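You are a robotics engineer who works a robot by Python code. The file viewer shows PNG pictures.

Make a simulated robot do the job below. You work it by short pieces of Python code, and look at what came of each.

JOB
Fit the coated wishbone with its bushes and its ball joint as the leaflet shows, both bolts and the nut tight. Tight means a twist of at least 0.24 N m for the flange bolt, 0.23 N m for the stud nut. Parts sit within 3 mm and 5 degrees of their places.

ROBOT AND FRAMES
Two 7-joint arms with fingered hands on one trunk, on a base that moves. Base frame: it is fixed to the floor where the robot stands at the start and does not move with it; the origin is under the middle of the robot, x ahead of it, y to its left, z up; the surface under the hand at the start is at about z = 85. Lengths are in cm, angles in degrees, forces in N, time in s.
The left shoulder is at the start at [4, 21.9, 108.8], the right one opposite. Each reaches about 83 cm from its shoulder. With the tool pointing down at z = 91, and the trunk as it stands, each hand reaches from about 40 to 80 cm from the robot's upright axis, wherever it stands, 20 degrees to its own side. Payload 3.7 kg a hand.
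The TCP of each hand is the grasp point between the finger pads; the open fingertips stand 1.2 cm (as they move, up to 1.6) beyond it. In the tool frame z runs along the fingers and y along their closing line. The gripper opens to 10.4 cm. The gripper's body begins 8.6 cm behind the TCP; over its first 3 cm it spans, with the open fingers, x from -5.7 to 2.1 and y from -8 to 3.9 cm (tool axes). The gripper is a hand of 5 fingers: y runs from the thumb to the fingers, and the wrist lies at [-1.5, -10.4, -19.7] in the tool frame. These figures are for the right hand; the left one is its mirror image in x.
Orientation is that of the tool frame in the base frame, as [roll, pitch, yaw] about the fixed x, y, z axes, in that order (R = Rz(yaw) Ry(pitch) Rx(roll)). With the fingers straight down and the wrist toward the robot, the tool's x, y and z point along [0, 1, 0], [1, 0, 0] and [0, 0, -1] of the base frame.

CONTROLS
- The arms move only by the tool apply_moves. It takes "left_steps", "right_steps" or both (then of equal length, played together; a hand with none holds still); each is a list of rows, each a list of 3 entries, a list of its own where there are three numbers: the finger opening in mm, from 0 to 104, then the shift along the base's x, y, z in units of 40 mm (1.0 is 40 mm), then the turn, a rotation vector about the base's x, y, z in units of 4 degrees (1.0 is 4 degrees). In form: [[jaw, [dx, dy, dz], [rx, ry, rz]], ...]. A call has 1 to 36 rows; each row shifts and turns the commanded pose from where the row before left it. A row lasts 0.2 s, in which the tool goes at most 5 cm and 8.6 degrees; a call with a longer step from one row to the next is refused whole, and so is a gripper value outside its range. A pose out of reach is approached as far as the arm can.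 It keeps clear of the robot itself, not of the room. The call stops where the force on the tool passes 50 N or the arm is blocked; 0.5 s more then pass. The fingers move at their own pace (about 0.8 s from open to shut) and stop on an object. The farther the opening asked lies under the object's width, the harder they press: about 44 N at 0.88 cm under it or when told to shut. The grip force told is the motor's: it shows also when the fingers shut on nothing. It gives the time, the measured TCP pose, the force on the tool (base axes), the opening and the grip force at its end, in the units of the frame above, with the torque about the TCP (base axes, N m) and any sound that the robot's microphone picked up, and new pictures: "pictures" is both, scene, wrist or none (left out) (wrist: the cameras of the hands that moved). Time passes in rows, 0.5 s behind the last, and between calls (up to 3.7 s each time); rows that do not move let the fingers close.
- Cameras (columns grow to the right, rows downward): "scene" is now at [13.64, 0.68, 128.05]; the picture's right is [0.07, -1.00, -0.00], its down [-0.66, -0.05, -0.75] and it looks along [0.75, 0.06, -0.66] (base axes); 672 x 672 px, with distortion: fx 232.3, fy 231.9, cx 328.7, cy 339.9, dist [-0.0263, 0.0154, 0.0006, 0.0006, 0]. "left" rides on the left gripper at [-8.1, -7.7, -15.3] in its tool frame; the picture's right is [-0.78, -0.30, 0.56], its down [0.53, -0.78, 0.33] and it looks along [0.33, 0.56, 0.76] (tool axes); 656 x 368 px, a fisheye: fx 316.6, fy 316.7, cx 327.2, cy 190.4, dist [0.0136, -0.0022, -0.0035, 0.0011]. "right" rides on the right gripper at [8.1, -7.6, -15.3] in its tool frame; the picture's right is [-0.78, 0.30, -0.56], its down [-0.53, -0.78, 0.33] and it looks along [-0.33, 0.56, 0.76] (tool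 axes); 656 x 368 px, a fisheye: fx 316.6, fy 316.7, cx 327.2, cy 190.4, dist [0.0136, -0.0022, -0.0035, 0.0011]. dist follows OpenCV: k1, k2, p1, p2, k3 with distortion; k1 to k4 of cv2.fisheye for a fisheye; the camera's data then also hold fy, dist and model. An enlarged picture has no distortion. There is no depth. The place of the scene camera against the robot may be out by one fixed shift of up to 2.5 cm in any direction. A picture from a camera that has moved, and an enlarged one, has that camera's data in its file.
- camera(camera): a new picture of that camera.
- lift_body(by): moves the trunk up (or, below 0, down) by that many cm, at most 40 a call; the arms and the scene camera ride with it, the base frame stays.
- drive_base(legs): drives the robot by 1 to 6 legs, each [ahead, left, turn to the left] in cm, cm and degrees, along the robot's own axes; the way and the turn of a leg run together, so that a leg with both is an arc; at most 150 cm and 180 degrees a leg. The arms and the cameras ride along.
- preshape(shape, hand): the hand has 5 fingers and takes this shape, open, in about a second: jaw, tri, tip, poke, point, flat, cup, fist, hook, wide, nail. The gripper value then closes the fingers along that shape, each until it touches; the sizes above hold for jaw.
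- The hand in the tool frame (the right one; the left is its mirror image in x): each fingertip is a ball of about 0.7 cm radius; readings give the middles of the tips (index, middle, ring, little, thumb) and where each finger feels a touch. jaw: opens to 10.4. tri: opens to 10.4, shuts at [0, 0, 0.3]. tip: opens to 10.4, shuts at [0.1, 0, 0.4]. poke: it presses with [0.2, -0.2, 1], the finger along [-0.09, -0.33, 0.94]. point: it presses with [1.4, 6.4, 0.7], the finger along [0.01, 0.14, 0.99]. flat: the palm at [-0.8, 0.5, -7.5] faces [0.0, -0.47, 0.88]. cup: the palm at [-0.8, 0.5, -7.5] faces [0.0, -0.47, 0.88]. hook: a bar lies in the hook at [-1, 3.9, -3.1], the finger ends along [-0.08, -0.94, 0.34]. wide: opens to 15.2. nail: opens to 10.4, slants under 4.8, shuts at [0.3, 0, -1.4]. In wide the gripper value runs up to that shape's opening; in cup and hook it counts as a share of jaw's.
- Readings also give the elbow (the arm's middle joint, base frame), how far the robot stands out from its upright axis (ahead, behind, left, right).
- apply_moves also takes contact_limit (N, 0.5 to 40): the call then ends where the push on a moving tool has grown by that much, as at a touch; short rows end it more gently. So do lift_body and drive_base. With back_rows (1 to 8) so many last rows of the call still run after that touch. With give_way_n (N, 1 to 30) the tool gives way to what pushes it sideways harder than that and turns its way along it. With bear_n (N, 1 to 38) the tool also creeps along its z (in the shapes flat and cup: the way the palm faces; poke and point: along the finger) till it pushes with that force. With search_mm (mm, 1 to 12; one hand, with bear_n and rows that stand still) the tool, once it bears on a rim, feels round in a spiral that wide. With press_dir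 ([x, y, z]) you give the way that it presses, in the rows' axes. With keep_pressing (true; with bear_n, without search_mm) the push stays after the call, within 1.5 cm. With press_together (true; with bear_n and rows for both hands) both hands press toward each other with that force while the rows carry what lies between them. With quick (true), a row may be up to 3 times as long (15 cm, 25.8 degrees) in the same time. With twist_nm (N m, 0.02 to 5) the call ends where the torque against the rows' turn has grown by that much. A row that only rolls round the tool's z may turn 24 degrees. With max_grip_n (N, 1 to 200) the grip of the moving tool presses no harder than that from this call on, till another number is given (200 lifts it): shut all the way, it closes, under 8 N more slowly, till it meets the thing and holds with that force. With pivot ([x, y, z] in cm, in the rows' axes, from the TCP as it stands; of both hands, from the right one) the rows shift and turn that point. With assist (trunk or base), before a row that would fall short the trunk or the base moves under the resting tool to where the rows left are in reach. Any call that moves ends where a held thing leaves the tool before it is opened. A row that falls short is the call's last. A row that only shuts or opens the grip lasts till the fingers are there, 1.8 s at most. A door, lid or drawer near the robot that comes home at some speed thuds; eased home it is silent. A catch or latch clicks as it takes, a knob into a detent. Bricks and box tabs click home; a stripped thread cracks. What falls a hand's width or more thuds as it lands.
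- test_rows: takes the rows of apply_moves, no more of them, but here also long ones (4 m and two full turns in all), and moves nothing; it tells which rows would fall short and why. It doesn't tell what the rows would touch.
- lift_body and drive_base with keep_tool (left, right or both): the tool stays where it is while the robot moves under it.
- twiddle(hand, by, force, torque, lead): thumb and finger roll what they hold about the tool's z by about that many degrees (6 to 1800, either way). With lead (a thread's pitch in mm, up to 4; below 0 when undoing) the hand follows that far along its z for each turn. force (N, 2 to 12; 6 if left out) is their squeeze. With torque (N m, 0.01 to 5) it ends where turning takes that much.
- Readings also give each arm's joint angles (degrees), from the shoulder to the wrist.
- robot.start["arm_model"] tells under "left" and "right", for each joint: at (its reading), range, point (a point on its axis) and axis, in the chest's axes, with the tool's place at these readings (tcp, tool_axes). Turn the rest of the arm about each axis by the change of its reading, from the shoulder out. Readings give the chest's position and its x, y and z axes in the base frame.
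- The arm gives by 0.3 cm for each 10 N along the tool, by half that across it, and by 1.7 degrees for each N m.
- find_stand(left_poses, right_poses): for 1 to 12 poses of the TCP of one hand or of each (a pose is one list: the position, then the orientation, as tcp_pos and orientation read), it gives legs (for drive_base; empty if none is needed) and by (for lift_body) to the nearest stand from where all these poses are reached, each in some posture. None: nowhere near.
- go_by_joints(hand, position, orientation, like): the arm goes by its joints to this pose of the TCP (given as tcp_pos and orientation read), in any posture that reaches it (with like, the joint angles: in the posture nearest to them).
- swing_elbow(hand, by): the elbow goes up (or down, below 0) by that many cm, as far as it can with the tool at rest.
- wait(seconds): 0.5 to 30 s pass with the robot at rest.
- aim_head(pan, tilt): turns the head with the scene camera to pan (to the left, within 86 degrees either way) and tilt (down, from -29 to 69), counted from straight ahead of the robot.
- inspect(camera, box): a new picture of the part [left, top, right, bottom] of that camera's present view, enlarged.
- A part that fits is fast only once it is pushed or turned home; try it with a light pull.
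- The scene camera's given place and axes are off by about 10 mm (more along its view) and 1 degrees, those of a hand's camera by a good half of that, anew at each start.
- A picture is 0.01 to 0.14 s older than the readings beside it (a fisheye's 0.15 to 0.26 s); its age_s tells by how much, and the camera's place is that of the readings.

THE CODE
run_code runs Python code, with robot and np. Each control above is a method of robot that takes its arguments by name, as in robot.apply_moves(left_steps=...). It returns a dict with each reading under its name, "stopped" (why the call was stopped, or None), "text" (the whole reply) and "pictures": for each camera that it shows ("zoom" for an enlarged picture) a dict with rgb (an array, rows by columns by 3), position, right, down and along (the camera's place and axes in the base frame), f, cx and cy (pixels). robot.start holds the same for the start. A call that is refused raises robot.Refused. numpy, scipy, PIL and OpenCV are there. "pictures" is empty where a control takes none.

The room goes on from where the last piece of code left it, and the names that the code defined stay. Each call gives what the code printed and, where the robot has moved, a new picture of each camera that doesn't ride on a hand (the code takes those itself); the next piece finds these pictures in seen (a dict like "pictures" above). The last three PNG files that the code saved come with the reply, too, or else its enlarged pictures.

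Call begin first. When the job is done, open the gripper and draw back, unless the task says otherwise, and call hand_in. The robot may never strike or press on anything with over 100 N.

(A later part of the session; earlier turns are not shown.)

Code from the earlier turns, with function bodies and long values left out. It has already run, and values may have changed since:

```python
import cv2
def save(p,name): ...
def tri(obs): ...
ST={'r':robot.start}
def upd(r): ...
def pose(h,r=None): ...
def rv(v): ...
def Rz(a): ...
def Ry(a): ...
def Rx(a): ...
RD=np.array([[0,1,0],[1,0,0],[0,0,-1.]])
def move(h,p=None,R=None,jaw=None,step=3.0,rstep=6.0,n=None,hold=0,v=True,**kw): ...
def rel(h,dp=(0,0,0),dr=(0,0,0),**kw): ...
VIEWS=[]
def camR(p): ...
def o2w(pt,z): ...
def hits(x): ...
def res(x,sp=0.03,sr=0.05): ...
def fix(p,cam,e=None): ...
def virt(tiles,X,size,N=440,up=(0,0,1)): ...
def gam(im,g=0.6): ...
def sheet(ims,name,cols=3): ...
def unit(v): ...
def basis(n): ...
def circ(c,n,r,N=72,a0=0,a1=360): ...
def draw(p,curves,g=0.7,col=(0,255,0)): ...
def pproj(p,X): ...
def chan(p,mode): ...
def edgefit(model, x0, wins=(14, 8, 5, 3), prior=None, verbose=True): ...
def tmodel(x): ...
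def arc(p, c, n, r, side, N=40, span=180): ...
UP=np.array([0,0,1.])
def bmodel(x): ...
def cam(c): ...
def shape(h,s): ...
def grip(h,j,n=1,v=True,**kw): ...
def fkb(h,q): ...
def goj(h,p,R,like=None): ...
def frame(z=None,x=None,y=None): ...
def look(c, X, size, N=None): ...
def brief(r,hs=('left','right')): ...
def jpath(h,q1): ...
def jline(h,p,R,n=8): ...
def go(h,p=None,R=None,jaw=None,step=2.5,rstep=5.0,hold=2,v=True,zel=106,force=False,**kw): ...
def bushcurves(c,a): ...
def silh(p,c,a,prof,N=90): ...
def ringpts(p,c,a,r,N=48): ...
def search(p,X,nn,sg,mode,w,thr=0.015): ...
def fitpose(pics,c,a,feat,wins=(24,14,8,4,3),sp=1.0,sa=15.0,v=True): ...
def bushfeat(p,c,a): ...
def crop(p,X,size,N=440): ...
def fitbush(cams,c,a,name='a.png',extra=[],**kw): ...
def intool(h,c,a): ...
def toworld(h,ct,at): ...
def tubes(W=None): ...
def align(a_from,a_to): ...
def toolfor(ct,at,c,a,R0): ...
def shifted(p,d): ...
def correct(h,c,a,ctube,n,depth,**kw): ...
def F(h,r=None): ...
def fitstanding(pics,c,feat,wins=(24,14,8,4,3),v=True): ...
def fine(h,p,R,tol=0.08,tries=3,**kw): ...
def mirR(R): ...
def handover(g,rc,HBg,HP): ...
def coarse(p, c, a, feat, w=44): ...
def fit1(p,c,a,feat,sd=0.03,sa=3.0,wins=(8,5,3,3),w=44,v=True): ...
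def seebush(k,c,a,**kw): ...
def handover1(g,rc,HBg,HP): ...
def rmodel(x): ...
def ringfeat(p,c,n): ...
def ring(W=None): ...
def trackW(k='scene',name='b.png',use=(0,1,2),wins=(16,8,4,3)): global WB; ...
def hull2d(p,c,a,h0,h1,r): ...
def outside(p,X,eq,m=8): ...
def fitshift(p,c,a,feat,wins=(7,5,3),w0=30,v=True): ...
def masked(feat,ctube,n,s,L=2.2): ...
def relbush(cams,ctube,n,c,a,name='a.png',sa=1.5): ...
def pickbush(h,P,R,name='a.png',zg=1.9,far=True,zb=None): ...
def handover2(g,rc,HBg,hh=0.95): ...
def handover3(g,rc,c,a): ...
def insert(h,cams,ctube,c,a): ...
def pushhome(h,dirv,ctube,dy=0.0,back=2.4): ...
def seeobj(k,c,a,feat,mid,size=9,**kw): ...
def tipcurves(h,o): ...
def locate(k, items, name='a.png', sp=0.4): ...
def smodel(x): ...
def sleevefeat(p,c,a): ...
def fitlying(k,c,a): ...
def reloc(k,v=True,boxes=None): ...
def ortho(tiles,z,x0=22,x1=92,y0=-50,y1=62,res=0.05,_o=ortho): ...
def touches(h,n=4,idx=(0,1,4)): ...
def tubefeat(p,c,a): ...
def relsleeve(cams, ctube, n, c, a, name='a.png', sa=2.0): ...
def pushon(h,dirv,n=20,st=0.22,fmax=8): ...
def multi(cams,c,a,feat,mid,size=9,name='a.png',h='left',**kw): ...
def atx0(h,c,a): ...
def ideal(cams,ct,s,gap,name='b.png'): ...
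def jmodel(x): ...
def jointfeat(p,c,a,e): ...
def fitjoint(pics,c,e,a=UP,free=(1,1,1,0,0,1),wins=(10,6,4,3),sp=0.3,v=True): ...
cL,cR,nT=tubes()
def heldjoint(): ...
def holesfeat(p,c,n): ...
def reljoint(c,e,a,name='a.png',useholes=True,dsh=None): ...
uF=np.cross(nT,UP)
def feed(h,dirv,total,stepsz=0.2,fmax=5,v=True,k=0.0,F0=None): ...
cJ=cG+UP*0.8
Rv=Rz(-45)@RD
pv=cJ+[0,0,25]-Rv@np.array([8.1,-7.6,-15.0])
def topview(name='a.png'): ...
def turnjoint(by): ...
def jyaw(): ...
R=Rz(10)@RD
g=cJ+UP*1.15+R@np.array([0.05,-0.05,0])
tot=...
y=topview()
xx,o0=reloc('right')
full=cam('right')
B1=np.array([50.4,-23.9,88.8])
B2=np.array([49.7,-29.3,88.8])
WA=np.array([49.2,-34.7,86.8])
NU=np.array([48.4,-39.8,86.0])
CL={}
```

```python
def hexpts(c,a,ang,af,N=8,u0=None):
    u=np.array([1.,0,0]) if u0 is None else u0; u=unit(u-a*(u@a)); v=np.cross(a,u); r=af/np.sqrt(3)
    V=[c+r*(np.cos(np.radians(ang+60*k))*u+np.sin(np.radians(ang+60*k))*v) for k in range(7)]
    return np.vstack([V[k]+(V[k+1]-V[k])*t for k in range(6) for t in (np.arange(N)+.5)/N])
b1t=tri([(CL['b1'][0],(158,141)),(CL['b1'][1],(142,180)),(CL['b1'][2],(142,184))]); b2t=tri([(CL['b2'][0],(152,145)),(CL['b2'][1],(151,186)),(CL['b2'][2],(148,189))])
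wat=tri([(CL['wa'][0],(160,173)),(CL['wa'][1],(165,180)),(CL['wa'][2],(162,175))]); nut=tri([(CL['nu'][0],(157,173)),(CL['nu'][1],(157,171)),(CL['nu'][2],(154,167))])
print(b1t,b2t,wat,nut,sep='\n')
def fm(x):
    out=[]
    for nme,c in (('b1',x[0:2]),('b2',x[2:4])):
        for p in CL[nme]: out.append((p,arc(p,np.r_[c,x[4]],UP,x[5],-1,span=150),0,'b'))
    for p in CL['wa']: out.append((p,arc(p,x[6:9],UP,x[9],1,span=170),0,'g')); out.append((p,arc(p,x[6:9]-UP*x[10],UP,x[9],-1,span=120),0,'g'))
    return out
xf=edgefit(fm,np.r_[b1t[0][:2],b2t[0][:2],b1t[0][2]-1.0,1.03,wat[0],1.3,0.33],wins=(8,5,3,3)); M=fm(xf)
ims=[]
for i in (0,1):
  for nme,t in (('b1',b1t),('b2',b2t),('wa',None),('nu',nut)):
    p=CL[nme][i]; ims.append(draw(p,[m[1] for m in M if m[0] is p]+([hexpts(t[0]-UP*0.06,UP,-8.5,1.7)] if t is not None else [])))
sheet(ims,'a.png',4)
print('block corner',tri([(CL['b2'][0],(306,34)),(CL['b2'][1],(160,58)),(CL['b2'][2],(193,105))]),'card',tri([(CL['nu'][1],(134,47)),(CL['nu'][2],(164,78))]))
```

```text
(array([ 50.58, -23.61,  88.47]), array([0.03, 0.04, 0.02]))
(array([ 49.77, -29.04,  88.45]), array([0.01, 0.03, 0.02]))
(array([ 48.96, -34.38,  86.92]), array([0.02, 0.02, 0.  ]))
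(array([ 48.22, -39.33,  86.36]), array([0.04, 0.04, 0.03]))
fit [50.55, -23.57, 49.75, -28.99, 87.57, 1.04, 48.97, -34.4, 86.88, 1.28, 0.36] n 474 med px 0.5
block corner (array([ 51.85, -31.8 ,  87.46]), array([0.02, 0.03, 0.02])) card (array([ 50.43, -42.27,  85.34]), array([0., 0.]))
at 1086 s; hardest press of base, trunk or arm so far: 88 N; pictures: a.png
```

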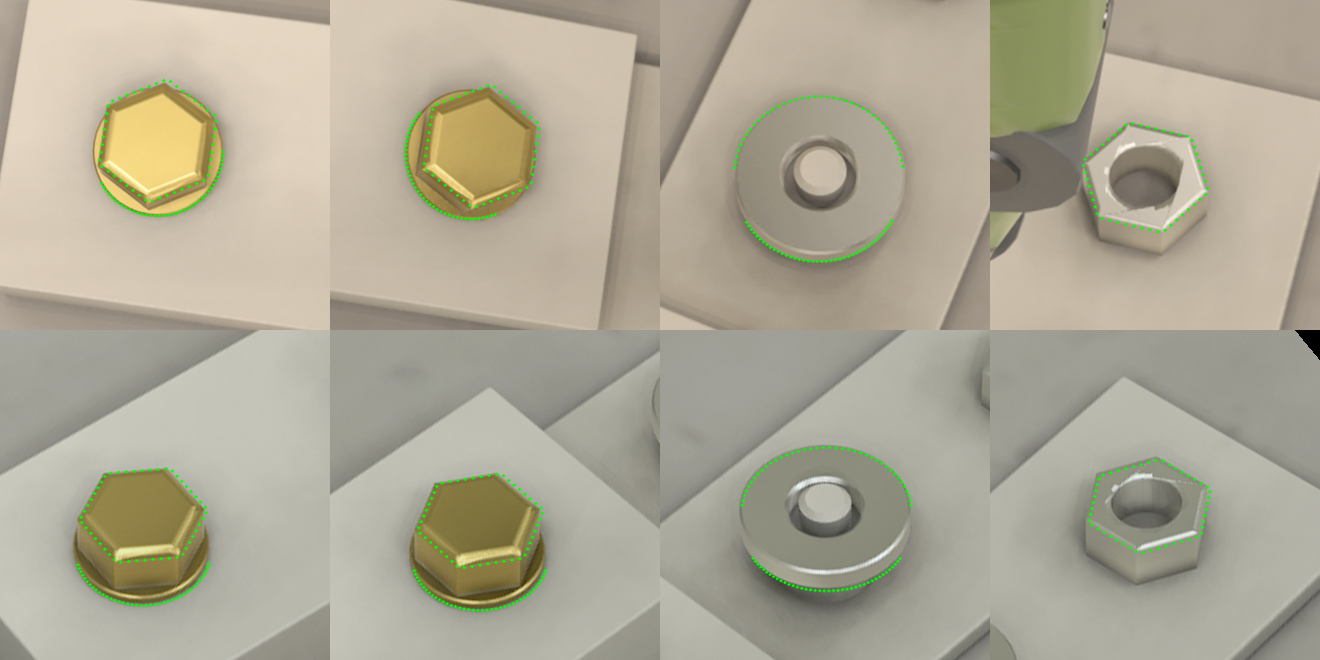

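```python
B1=np.array([50.56,-23.59,87.5]); B2=np.array([49.76,-29.0,87.5]); WA=np.array([48.97,-34.4,86.9]); NU=np.array([48.2,-39.33,86.3])
Rs=Rz(75)@Ry(-35)@RD
go('right',[54,-20,108],Rz(45)@RD,v=False)
print(jline('right',[52,-8,116],Rz(70)@Rx(-25)@RD,3).round(0))
go('right',[52,-8,116],Rz(70)@Rx(-25)@RD,v=False)
ims=[]
for s_ in ('tip','nail'):
    shape('right',s_); grip('right',28,v=False); r=grip('right',17,v=False); r=upd(robot.wait(seconds=1)); p,R=pose('right'); print(s_,r['right_opening'],r['right_fingertips'])
    pic=virt([look('scene',p-R[:,2]*1.5,13)],p-R[:,2]*1.5,10,600,up=-R[:,2])
    grid=np.array([p+R@[0,y,z] for z in (-2,-1,0,1) for y in np.arange(-3,3.1,0.25)])
    ims.append(draw(pic,tipcurves('right',pic['position'])+[grid],g=0.7))
print(R.T@unit(pic['position']-p)); sheet(ims,'a.png',2)
```

```text
[[ 91.  60. -73. 120.  87. -69.   8.   0.   0. 122.]
 [ 96.  53. -72. 123.  84. -71.   7.   0.   0. 124.]
 [100.  46. -72. 124.  82. -73.   5.   0.   0. 126.]]
tip 1.57 [[0.12, 1.43, 0.34], [-0.95, -0.38, -4.66], [-2.51, -0.71, -5.54], [-3.57, -0.8, -6.12], [-0.01, -1.65, 0.21]]
nail 1.61 [[0.35, 1.58, -1.3], [-0.95, -0.38, -4.66], [-2.51, -0.71, -5.54], [-3.66, -0.8, -6.22], [0.21, -1.74, -1.48]]
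[ 0.49 -0.   -0.87]
at 1103 s; hardest press of base, trunk or arm so far: 88 N; pictures: scene, a.png
```

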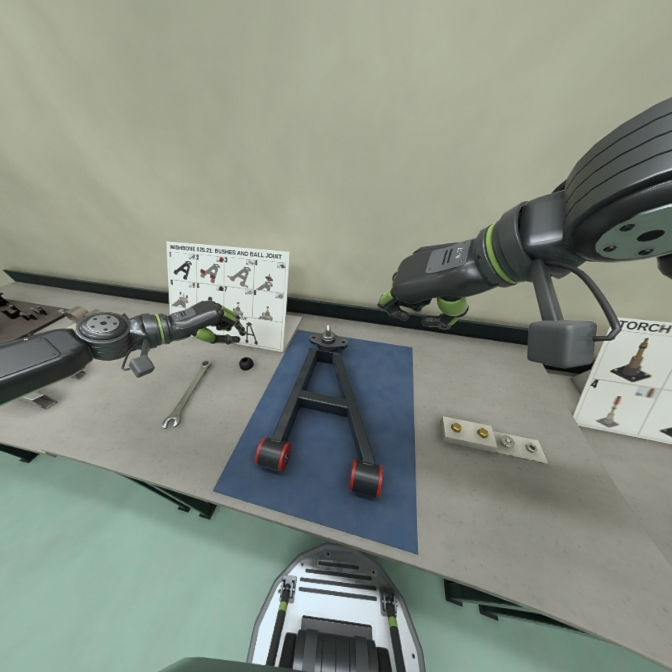

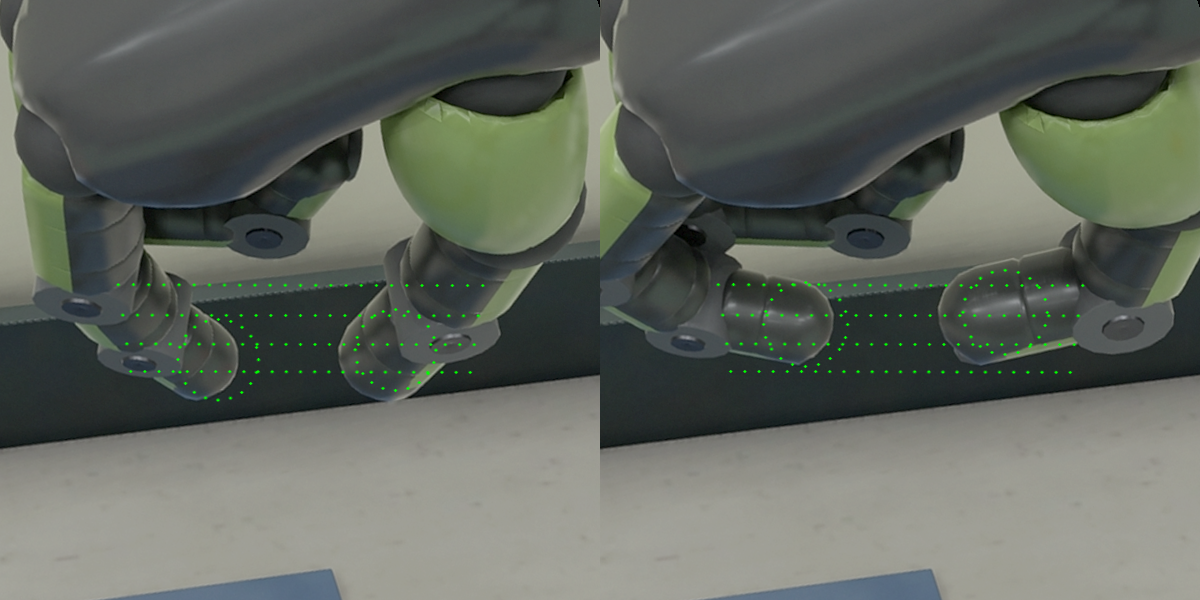

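```python
shape('right','tip')
go('right',[52,-24,104],Rz(30)@RD,jaw=27,v=False)
RB=Rz(21.5)@RD
def boltfeat(p,c,a):   # c: underside of the head
    X,nn=silh(p,c,a,[(0,1.04),(0.15,1.04),(0.151,0.93),(0.85,0.93),(0.96,0.82)],48); return [(X,nn,1,'b')]
go('right',B2+[0,0,6],RB,v=False); move('right',B2+[0,0,2.8],RB,step=0.8,hold=3,contact_limit=3,v=False)
xx,o0=reloc('right'); d=xx[:3]
fine('right',B2+[0,0,2.0]-d+RB@np.array([0.0,0.0,0]),RB,tol=0.06,tries=4)
xx,o0=reloc('right'); d=xx[:3]; p,R=pose('right'); print('bolt in tool',R.T@(B2-p-d),ST['r']['right_fingertips'])
pics=[shifted(crop(look('right',B2+UP*0.8,9),B2+UP*0.8,7),d),crop(look('scene',B2+UP*0.8,9),B2+UP*0.8,7)]
sheet([draw(pp,[f[0] for f in boltfeat(pp,B2,UP)]+[c_+d for c_ in tipcurves('right',pp['position'])]) for pp in pics],'a.png',2)
```

```text
reloc right n 171 shift [0.02 0.13 0.1 ] rot [-0.14 -0.05  0.02] sd [0.01 0.01 0.01 0.03 0.01 0.01] spread [19.74  7.29]
  reloc right n 212 shift [0.08 0.08 0.13] rot [-0.13 -0.09  0.06] sd [0.01 0.01 0.01 0.04 0.01 0.01] spread [18.13  6.92]
bolt in tool [ 0.1  -0.12  1.9 ] [[0.03, 1.98, 0.43], [-0.95, -0.38, -4.66], [-2.51, -0.71, -5.54], [-3.61, -0.78, -6.13], [0.02, -2.14, 0.31]]
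at 1116 s; hardest press of base, trunk or arm so far: 88 N; pictures: scene, a.png
```

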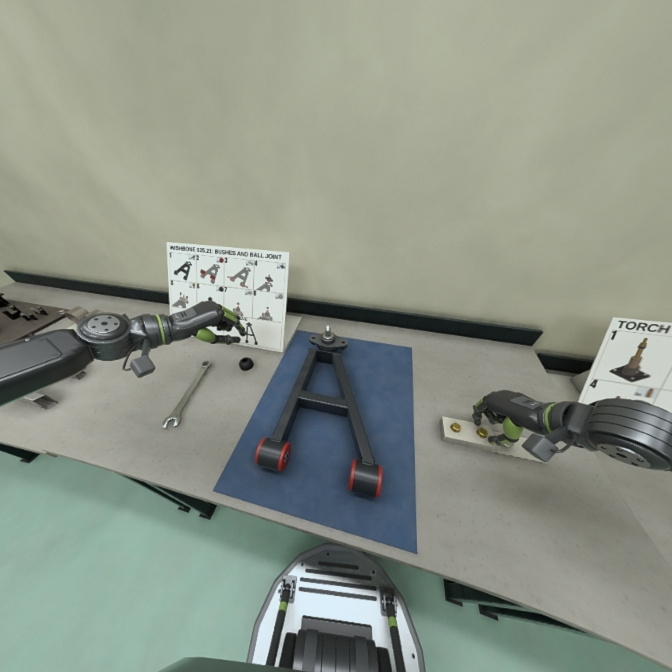

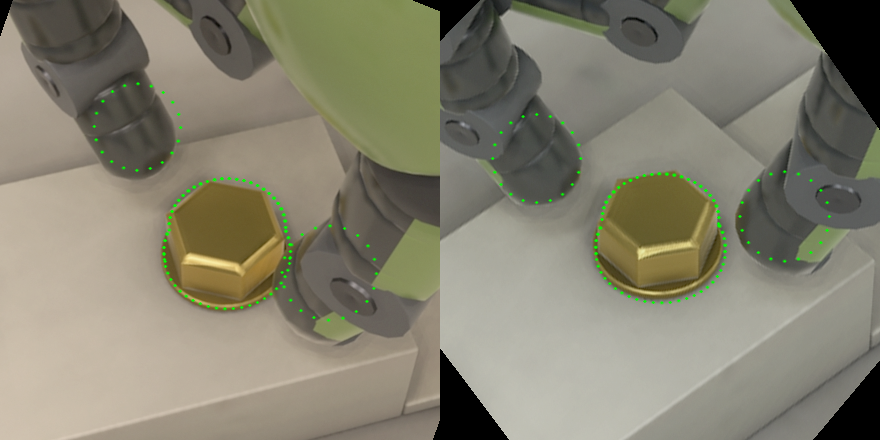

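```python
r=move('right',pose('right')[0]+[0,0,-1.3],RB,step=0.08,contact_limit=2.0); T=touches('right',1,(0,4))
grip('right',20,v=False); grip('right',5,max_grip_n=12,v=False); T=touches('right',3,(0,4))
rel('right',[0,0,0.7],step=0.2,hold=3); T=touches('right',3,(0,4)); upd(robot.wait(seconds=4)); T=touches('right',3,(0,4))
xx,o0=reloc('right'); d=xx[:3]
pics=[shifted(crop(look('right',B2+UP*1.2,9),B2+UP*1.2,7),d),crop(look('scene',B2+UP*1.2,9),B2+UP*1.2,7)]
c,a=fitpose(pics,B2+UP*0.5,UP,boltfeat,sp=0.3,sa=3); print(intool('right',c-d,a))
sheet([draw(pp,[f[0] for f in boltfeat(pp,c,a)]) for pp in pics],'a.png',2)
```

```text
STOPPED: stopped in row 11 (right hand): the force on the tool changed by as much as was asked; the commanded pose now lies on the row's line, as far along as the tool got
R p [49.97, -29.12, 88.6] o [179.9, -0.1, 111.7] F [0.3, 0.4, 1.7] T [0.01, -0.05, 0.04] open 2.54 grip 0.1 q [66, 81, -90, 123, 50, -39, 37] elb 118
   right_touch : [[0.27, 2.25, 1.33], None, None, None, None]
  touch [[0.32, 2.24, 1.28], [nan, nan, nan]] tips [[0.0, 2.11, 0.36], [0.02, -2.14, 0.31]] open 2.76 grip 0.0 F [-0.5   0.5   1.86] 
  touch [[0.14, 0.8, 0.29], [0.0, -0.9, 0.24]] tips [[0.07, 1.24, 0.3], [-0.02, -1.45, 0.24]] open 1.82 grip 12.1 F [ 0.15 -0.07  0.15] 
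R p [49.69, -29.15, 89.36] o [179.9, 0.0, 111.1] F [0.12, -0.01, 0.06] T [0.02, -0.01, -0.03] open 1.81 grip 11.6 q [66, 82, -90, 124, 51, -40, 37] elb 118
   right_touch : [[0.15, 0.85, 0.3], None, None, None, [-0.06, -0.86, 0.2]]
  touch [[0.1, 0.78, 0.3], [0.01, -0.9, 0.18]] tips [[0.07, 1.24, 0.3], [-0.02, -1.45, 0.24]] open 1.81 grip 12.1 F [-0.06 -0.3  -0.71] 
  touch [[0.07, 0.9, 0.26], [-0.0, -0.82, 0.22]] tips [[0.06, 1.32, 0.41], [-0.02, -1.45, 0.24]] open 1.59 grip 12.2 F [ 0.07 -0.19  0.15] 
  reloc right n 194 shift [-0.04  0.07  0.16] rot [ 0.07 -0.02  0.08] sd [0.   0.   0.01 0.01 0.01 0.01] spread [18.01 10.1 ]
  fit n 149 med px 1.01 c [ 49.81 -28.95  88.06] a [-0.037, 0.058, 0.998]
(array([0.06, 0.2 , 1.44]), array([ 0.07, -0.01, -1.  ]))
at 1131 s; hardest press of base, trunk or arm so far: 88 N; pictures: scene, a.png
```

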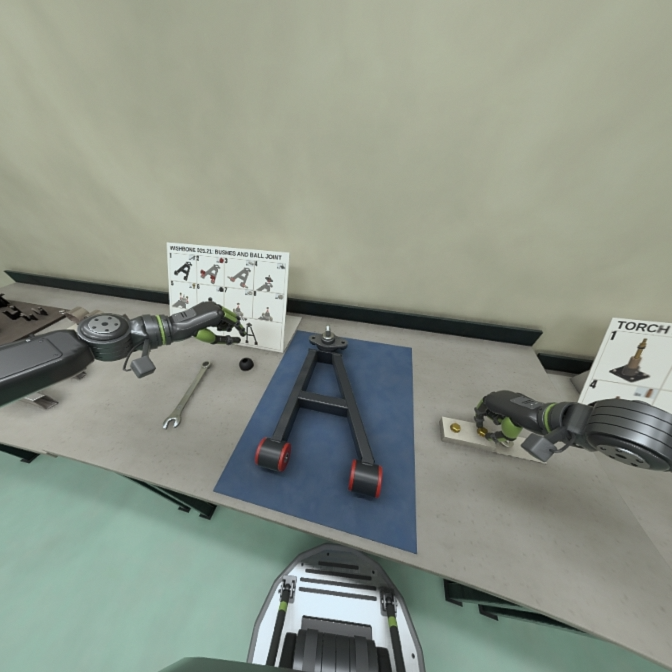

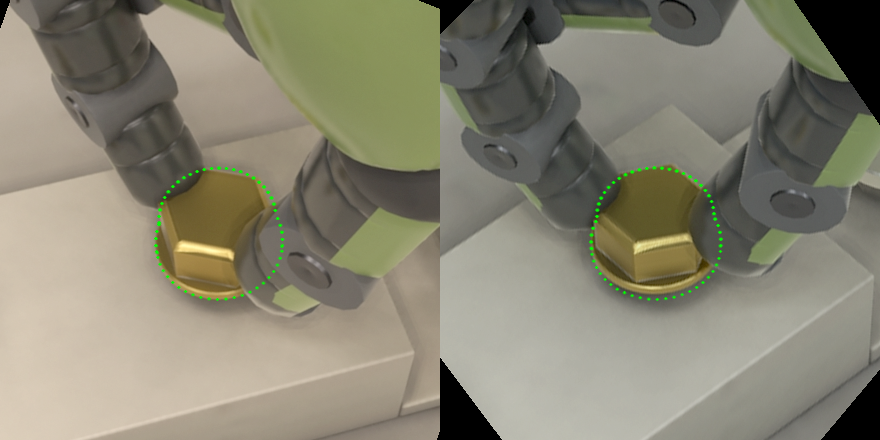

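```python
import inspect as _i
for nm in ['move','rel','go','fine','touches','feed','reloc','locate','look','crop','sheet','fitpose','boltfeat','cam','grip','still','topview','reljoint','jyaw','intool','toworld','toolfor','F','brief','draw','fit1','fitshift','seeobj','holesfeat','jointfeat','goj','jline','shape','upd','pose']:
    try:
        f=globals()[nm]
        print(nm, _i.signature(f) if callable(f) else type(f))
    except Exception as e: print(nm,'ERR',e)
print(pose('right'))
print(ST['r']['text'])
```

```text
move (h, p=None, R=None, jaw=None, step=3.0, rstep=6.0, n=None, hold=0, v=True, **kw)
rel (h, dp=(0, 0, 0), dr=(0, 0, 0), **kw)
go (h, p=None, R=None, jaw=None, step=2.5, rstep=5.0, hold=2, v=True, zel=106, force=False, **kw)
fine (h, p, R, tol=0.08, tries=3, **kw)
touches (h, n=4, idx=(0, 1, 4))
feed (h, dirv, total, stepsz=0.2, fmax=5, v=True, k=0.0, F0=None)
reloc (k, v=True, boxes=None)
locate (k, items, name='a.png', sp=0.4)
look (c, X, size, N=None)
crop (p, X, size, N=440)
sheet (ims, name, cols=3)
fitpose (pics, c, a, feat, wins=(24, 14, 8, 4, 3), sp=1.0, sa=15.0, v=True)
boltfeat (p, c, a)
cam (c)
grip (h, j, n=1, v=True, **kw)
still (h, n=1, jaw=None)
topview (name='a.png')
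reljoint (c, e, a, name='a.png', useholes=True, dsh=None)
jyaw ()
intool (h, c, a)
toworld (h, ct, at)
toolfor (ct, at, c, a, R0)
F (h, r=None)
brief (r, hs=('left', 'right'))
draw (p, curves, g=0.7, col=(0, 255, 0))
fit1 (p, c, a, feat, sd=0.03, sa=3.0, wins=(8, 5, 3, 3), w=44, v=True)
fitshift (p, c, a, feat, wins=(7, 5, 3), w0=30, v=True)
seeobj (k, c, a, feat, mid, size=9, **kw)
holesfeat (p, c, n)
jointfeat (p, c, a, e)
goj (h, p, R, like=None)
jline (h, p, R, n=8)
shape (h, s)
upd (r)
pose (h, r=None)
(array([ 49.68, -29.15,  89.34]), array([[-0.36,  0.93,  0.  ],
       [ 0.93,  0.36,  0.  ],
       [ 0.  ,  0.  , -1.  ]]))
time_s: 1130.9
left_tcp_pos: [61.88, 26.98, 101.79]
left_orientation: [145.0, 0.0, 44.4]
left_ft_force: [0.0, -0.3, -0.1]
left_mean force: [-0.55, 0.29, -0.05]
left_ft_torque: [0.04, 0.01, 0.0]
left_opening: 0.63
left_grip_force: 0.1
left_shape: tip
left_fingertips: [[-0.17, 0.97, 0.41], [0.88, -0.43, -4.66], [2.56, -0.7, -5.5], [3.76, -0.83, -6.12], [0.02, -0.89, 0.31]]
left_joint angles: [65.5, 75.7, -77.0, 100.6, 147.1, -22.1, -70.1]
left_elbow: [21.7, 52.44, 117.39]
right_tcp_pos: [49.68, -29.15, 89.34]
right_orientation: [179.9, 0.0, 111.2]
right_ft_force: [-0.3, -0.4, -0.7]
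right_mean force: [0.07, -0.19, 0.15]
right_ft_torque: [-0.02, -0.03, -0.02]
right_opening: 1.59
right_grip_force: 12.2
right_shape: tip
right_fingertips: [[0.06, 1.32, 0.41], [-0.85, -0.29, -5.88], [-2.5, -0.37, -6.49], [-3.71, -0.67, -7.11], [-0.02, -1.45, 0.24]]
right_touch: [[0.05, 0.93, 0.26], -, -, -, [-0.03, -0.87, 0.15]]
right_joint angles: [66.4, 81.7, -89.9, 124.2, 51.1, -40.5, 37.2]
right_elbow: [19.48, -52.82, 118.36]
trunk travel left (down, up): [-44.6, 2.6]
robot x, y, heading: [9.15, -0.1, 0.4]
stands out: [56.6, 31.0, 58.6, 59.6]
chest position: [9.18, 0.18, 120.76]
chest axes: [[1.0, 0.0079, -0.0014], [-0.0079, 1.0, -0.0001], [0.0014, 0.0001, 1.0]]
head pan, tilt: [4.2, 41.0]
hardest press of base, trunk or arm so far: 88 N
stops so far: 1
at 1131 s; hardest press of base, trunk or arm so far: 88 N; pictures: none, as the robot has not moved
```

```python
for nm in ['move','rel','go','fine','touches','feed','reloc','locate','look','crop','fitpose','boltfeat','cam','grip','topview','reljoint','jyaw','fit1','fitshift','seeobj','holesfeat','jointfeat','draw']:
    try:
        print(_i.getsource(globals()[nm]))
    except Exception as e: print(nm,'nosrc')
p=cam('right')
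save(p['rgb'],'a.png') if False else None
from PIL import Image
Image.fromarray(p['rgb']).save('a.png')
z=look('right',pose('right')[0]+np.array([0,0,-1.5]),8)
print(type(z), z.keys() if isinstance(z,dict) else None)
Image.fromarray(z['rgb']).save('b.png')
```

```text
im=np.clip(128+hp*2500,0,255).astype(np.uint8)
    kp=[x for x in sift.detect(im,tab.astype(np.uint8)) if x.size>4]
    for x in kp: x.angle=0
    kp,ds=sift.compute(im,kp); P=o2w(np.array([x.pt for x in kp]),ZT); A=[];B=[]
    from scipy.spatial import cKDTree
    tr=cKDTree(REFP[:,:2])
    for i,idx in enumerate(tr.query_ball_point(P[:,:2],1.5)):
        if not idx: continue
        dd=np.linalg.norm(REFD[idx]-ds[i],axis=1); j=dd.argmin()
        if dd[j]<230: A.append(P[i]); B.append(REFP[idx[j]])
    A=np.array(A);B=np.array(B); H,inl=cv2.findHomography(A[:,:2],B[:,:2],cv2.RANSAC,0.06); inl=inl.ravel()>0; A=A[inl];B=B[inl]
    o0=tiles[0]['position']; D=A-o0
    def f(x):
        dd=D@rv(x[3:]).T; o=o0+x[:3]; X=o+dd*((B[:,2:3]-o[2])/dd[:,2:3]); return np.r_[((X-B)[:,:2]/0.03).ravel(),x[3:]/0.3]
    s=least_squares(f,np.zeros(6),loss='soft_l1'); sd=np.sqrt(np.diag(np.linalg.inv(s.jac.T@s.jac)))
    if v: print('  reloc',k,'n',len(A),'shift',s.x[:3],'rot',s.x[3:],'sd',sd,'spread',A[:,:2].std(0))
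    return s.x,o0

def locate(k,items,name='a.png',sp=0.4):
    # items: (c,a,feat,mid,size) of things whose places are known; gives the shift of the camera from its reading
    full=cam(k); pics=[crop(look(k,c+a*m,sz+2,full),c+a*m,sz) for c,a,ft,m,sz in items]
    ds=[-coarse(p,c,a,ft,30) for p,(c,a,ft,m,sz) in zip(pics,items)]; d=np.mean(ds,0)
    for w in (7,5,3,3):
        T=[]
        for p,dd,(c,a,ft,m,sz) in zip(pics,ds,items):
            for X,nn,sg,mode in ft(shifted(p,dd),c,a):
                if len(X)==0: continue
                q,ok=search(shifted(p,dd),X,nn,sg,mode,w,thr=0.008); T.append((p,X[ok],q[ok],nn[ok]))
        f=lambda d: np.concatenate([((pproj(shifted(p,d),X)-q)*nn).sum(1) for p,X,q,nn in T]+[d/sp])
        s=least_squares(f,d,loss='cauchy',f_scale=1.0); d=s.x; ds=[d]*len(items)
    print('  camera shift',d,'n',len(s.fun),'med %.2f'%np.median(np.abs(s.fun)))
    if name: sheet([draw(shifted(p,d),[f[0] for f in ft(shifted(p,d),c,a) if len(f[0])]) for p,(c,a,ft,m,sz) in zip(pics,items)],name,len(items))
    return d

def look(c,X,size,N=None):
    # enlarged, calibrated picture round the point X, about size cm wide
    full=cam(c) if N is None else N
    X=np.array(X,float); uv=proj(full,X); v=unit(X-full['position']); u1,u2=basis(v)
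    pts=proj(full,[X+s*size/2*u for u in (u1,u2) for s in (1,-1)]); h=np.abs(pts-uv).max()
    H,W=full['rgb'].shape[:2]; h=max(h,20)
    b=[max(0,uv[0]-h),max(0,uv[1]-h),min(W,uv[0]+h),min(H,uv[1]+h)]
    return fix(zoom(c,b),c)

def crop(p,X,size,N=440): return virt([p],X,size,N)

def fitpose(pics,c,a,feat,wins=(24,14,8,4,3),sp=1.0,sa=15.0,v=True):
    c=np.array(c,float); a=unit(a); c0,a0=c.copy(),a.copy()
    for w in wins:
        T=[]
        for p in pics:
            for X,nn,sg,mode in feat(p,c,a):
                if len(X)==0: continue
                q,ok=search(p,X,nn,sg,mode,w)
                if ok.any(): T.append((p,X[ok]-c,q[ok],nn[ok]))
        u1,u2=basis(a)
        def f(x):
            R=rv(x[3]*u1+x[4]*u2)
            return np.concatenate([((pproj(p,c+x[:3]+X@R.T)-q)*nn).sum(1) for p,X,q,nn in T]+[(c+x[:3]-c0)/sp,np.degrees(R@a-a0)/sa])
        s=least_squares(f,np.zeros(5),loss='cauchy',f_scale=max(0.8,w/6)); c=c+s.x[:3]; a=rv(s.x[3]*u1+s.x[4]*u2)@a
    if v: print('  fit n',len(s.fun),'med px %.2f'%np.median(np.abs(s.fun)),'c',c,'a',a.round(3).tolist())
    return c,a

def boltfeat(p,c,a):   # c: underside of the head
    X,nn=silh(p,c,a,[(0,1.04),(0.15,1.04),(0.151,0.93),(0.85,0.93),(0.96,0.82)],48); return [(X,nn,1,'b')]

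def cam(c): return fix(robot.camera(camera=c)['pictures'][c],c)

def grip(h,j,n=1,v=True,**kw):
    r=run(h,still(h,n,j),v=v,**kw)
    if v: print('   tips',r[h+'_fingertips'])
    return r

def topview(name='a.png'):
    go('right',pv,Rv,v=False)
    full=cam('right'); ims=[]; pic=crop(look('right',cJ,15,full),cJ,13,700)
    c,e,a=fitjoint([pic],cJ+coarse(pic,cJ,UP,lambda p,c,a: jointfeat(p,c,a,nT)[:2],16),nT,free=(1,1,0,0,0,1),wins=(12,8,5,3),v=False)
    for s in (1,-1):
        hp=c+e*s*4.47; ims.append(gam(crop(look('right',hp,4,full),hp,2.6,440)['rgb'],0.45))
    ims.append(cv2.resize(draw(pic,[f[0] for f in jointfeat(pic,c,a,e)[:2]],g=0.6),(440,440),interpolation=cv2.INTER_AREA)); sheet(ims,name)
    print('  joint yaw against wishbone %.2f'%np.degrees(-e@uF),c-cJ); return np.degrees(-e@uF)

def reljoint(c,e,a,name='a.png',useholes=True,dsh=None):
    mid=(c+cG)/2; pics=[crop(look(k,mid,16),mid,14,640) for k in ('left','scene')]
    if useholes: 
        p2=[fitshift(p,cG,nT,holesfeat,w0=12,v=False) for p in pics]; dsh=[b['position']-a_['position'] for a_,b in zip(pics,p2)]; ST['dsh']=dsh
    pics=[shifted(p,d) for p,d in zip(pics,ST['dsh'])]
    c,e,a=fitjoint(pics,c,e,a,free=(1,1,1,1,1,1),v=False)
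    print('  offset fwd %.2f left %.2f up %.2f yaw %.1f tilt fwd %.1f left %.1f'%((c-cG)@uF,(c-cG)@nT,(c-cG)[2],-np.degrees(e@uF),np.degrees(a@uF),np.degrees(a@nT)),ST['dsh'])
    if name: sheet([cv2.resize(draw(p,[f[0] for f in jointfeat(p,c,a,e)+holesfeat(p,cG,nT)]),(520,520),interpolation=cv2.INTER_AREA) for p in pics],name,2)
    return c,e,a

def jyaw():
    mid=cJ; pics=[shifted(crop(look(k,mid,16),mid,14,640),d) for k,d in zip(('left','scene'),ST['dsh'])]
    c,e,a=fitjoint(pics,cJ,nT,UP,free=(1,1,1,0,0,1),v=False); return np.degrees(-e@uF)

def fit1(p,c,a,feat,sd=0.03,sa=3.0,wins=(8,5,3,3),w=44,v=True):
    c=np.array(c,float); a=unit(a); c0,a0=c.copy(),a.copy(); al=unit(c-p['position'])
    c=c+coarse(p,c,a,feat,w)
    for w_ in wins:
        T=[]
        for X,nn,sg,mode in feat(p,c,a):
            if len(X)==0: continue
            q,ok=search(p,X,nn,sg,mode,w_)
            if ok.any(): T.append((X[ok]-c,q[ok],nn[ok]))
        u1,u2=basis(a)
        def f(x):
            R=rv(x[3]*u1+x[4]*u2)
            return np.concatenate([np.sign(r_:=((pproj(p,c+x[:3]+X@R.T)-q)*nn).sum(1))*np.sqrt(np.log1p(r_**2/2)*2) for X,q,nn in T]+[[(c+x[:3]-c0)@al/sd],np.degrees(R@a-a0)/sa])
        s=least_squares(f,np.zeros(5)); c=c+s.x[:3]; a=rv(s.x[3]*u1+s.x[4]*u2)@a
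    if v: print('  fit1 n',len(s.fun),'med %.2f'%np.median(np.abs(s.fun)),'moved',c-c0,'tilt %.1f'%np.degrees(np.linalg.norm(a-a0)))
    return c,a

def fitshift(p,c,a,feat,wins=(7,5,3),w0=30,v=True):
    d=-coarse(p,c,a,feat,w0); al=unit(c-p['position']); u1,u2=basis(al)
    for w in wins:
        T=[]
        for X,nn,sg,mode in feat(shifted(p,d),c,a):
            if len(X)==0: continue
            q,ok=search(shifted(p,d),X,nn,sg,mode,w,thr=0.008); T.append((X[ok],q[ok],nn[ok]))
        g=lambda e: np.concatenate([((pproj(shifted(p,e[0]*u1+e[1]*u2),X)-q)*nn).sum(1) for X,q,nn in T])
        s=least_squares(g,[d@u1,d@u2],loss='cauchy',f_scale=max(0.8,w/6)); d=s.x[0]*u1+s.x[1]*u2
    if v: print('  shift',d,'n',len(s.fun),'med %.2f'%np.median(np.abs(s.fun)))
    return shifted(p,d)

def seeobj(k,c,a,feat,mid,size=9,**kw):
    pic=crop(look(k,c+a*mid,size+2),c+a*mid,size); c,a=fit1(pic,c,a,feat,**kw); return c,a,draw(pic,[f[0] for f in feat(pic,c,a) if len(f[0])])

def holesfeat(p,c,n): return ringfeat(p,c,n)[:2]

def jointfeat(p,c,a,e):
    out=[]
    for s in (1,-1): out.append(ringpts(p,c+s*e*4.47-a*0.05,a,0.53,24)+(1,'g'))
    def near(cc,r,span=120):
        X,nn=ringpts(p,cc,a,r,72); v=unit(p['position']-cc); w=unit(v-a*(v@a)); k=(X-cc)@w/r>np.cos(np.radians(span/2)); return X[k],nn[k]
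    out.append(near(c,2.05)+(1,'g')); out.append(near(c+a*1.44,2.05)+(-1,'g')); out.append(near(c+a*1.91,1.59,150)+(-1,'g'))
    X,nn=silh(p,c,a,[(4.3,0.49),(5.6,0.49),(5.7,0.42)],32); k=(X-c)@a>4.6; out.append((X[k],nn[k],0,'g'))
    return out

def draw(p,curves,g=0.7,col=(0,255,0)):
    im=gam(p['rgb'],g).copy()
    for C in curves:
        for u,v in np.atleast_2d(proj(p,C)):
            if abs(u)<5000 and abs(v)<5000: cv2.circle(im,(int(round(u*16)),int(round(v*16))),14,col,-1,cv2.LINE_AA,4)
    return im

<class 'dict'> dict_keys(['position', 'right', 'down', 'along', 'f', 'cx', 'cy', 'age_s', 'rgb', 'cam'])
at 1131 s; hardest press of base, trunk or arm so far: 88 N; pictures: a.png, b.png
```

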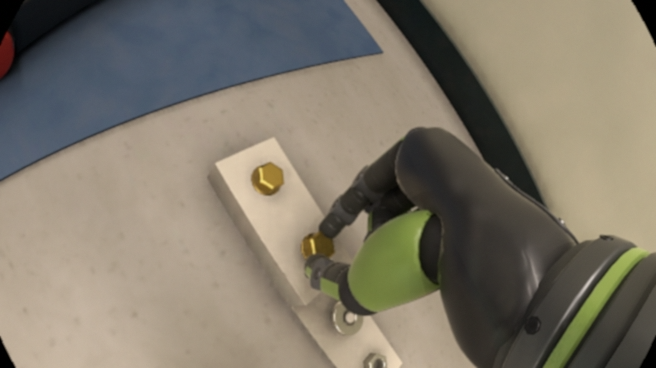

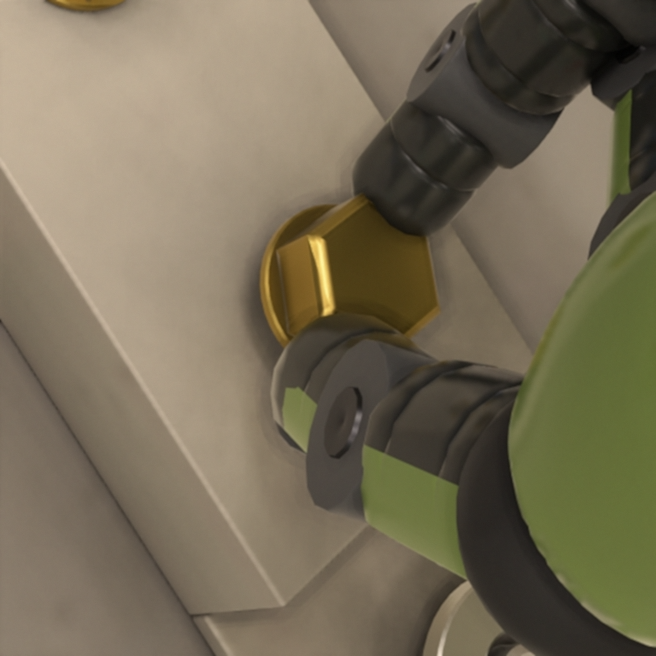

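```python
p0,R0=pose('right')
c0=p0+R0@np.array([0,0,1.25])
ps=[crop(look(k,c0,7),c0,5,560) for k in ('right','scene')]
c,a=fit1(ps[0],c0,UP,boltfeat,sd=0.3)
print(intool('right',c,a))
sheet([draw(ps[0],[f[0] for f in boltfeat(ps[0],c,a)]),gam(ps[1]['rgb'],0.7)],'a.png',2)
print(touches('right'))
```

```text
fit1 n 75 med 0.72 moved [ 0.29  0.09 -0.47] tilt 0.5
(array([-0.02,  0.3 ,  1.72]), array([-0.  ,  0.01, -1.  ]))
  touch [[0.17, 0.83, 0.36], [nan, nan, nan], [-0.0, -0.86, 0.18]] tips [[0.19, 1.19, 0.42], [-0.85, -0.29, -5.88], [-0.02, -1.45, 0.24]] open 1.51 grip 12.0 F [0.18 0.01 0.16] 
[[ 0.17  0.83  0.36]
 [  nan   nan   nan]
 [-0.   -0.86  0.18]]
at 1133 s; hardest press of base, trunk or arm so far: 88 N; pictures: scene, a.png
```

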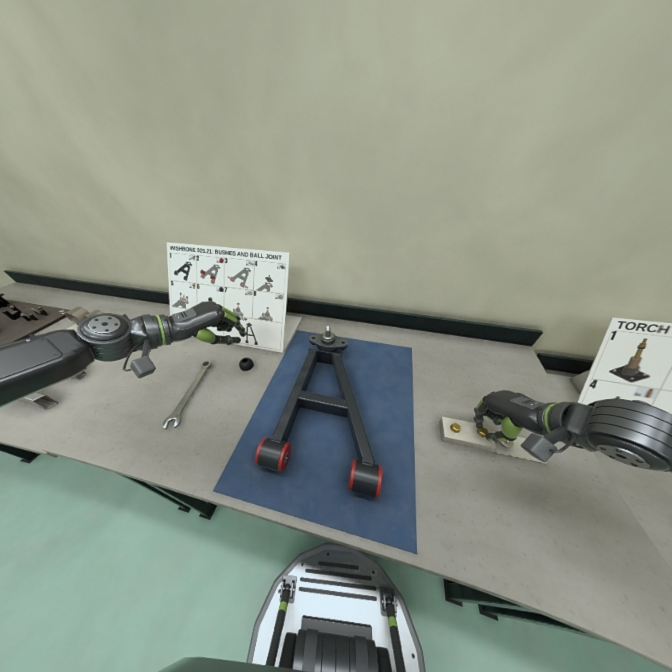

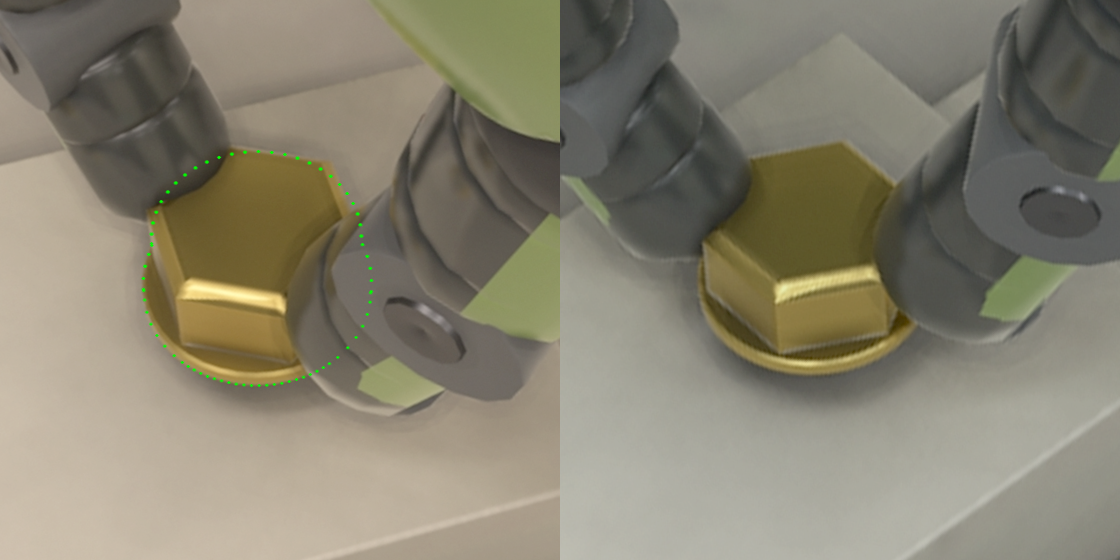

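```python
rel('right',(0,0,-0.3),hold=1)
grip('right',30)
rel('right',(0,0,4.5),hold=1)
shape('right','nail')
r=grip('right',28,n=2)
print(r['text'])
p0,R0=pose('right')
ps=[crop(look(k,p0+[0,0,-1],22),p0+[0,0,-1],20,640) for k in ('right','scene')]
sheet([gam(p['rgb'],0.7) for p in ps],'a.png',2)
```

```text
R p [49.81, -29.19, 89.0] o [179.9, 0.0, 111.1] F [0.1, -0.7, -1.1] T [0.01, 0.04, -0.03] open 1.53 grip 11.9 q [66, 82, -90, 124, 51, -40, 38] elb 118
   right_touch : [[0.25, 0.78, 0.46], None, None, None, [-0.02, -0.97, 0.15]]
R p [49.81, -29.17, 89.02] o [179.9, 0.0, 111.2] F [-0.02, 0.16, -0.13] T [-0.01, 0.0, -0.01] open 3.21 grip 0.1 q [66, 82, -90, 124, 51, -40, 38] elb 118
   tips [[0.12, 2.2, 0.42], [-0.9, -0.42, -4.91], [-2.49, -0.8, -5.8], [-3.69, -0.87, -6.53], [0.07, -2.27, 0.32]]
R p [49.76, -29.18, 93.46] o [179.9, 0.0, 111.1] F [-0.1, 0.9, 0.1] T [0.03, -0.03, -0.03] open 3.21 grip 0.2 q [70, 84, -86, 127, 60, -46, 33] elb 119
R p [49.75, -29.18, 93.43] o [179.9, 0.0, 111.1] F [0.19, -0.15, -0.13] T [-0.02, 0.01, -0.02] open 2.66 grip 0.1 q [70, 84, -86, 127, 60, -46, 33] elb 119
   tips [[0.2, 2.2, -1.26], [-0.95, -0.39, -4.69], [-2.5, -0.77, -5.47], [-3.52, -0.79, -6.07], [0.24, -2.21, -1.36]]
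time_s: 1139.0
left_tcp_pos: [61.88, 26.98, 101.79]
left_orientation: [145.0, 0.0, 44.4]
left_ft_force: [0.5, 0.0, -0.4]
left_mean force: [-0.09, 0.11, 0.0]
left_ft_torque: [0.02, -0.01, 0.01]
left_opening: 0.63
left_grip_force: 0.0
left_shape: tip
left_fingertips: [[-0.17, 0.97, 0.41], [0.88, -0.43, -4.66], [2.56, -0.7, -5.5], [3.76, -0.83, -6.12], [0.02, -0.89, 0.31]]
left_joint angles: [65.5, 75.6, -77.0, 100.6, 147.1, -22.1, -70.1]
left_elbow: [21.81, 52.46, 117.05]
right_tcp_pos: [49.75, -29.18, 93.43]
right_orientation: [179.9, 0.0, 111.1]
right_ft_force: [-0.6, -0.5, 0.4]
right_mean force: [0.19, -0.15, -0.13]
right_ft_torque: [-0.02, 0.01, -0.02]
right_opening: 2.66
right_grip_force: 0.1
right_shape: nail
right_fingertips: [[0.2, 2.2, -1.26], [-0.95, -0.39, -4.69], [-2.5, -0.77, -5.47], [-3.52, -0.79, -6.07], [0.24, -2.21, -1.36]]
right_joint angles: [70.4, 84.0, -85.9, 127.0, 59.5, -45.9, 32.8]
right_elbow: [18.45, -53.05, 119.13]
right joints allow a turn about the tool's z of: [130.0, -200.0]
trunk travel left (down, up): [-44.6, 2.6]
robot x, y, heading: [9.15, -0.1, 0.4]
stands out: [56.6, 31.0, 58.6, 59.9]
chest position: [9.17, 0.18, 120.76]
chest axes: [[1.0, 0.0079, -0.0014], [-0.0079, 1.0, -0.0001], [0.0013, 0.0001, 1.0]]
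head pan, tilt: [4.2, 41.0]
hardest press of base, trunk or arm so far: 88 N
stops so far: 1
at 1139 s; hardest press of base, trunk or arm so far: 88 N; pictures: scene, a.png
```

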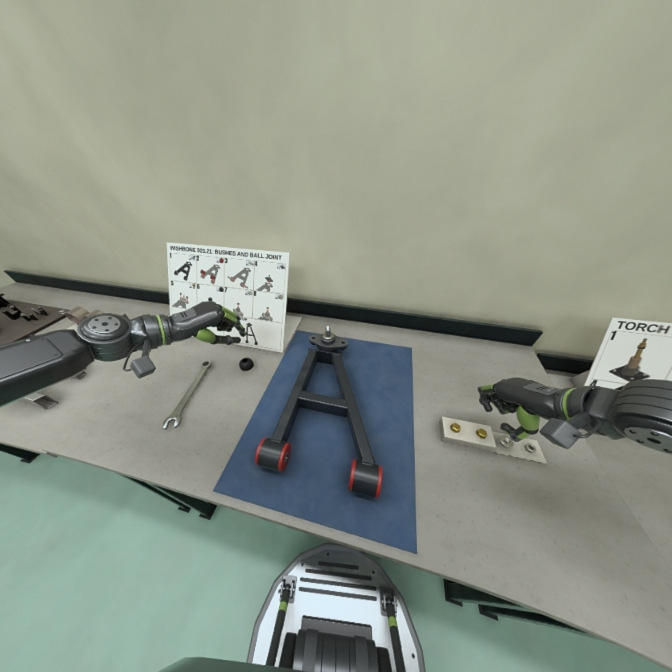

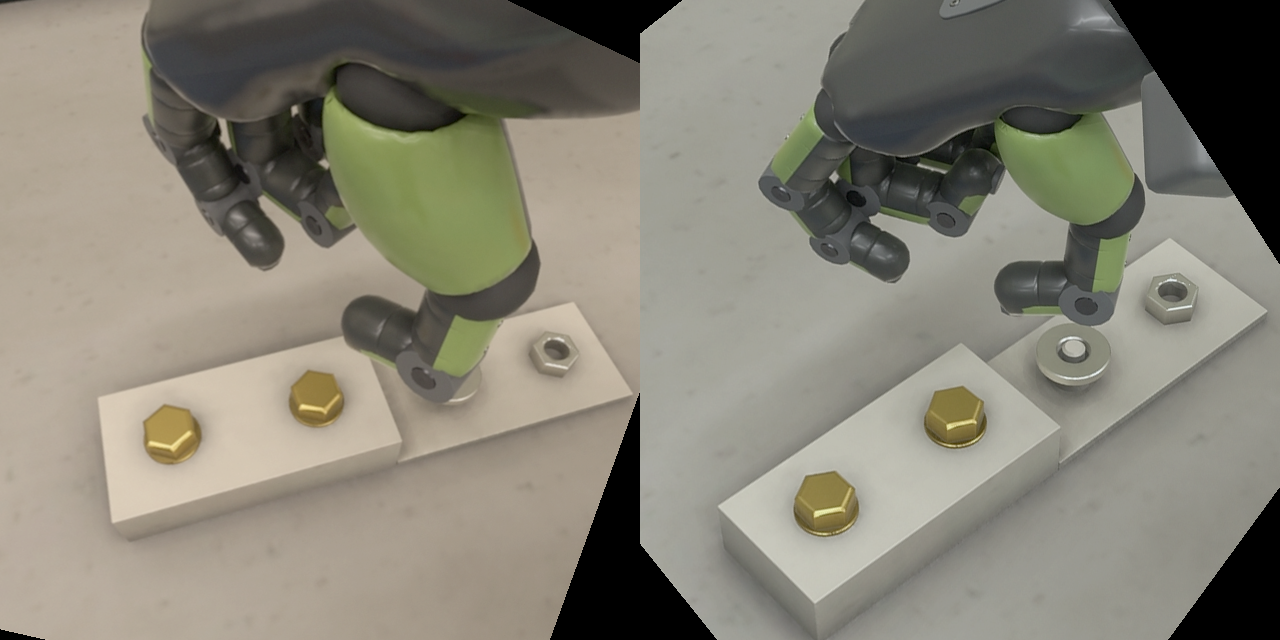

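```python
items=[(B1,UP,boltfeat,0.5,4),(B2,UP,boltfeat,0.5,4)]
d=locate('right',items,'a.png')
p0,R0=pose('right')
print('B2 in tool', R0.T@(B2-(p0+d)))
go('right',B2-R0@np.array([0.25,0,0])+np.array([0,0,1.2])-d*np.array([1,1,0]),RB)
d=locate('right',items,'b.png')
p0,R0=pose('right')
print('B2 in tool', R0.T@(B2-(p0+d)))
pics=[crop(look(k,B2+[0,0,1],12),B2+[0,0,1],10,560) for k in ('right','scene')]
sheet([draw(p,tipcurves('right',p['position'])) for p in pics],'c.png',2)
```

```text
camera shift [0.04 0.02 0.43] n 155 med 1.33
B2 in tool [0.16 0.02 6.36]
R p [49.9, -29.37, 88.78] o [-180.0, 0.0, 111.6] F [0.01, -0.24, -0.1] T [0.02, 0.0, 0.01] open 2.72 grip 0.0 q [64, 81, -89, 123, 51, -40, 36] elb 118
  camera shift [-0.27 -0.04  0.58] n 185 med 1.46
B2 in tool [0.33 0.27 1.86]
at 1141 s; hardest press of base, trunk or arm so far: 88 N; pictures: scene, a.png, b.png, c.png
```

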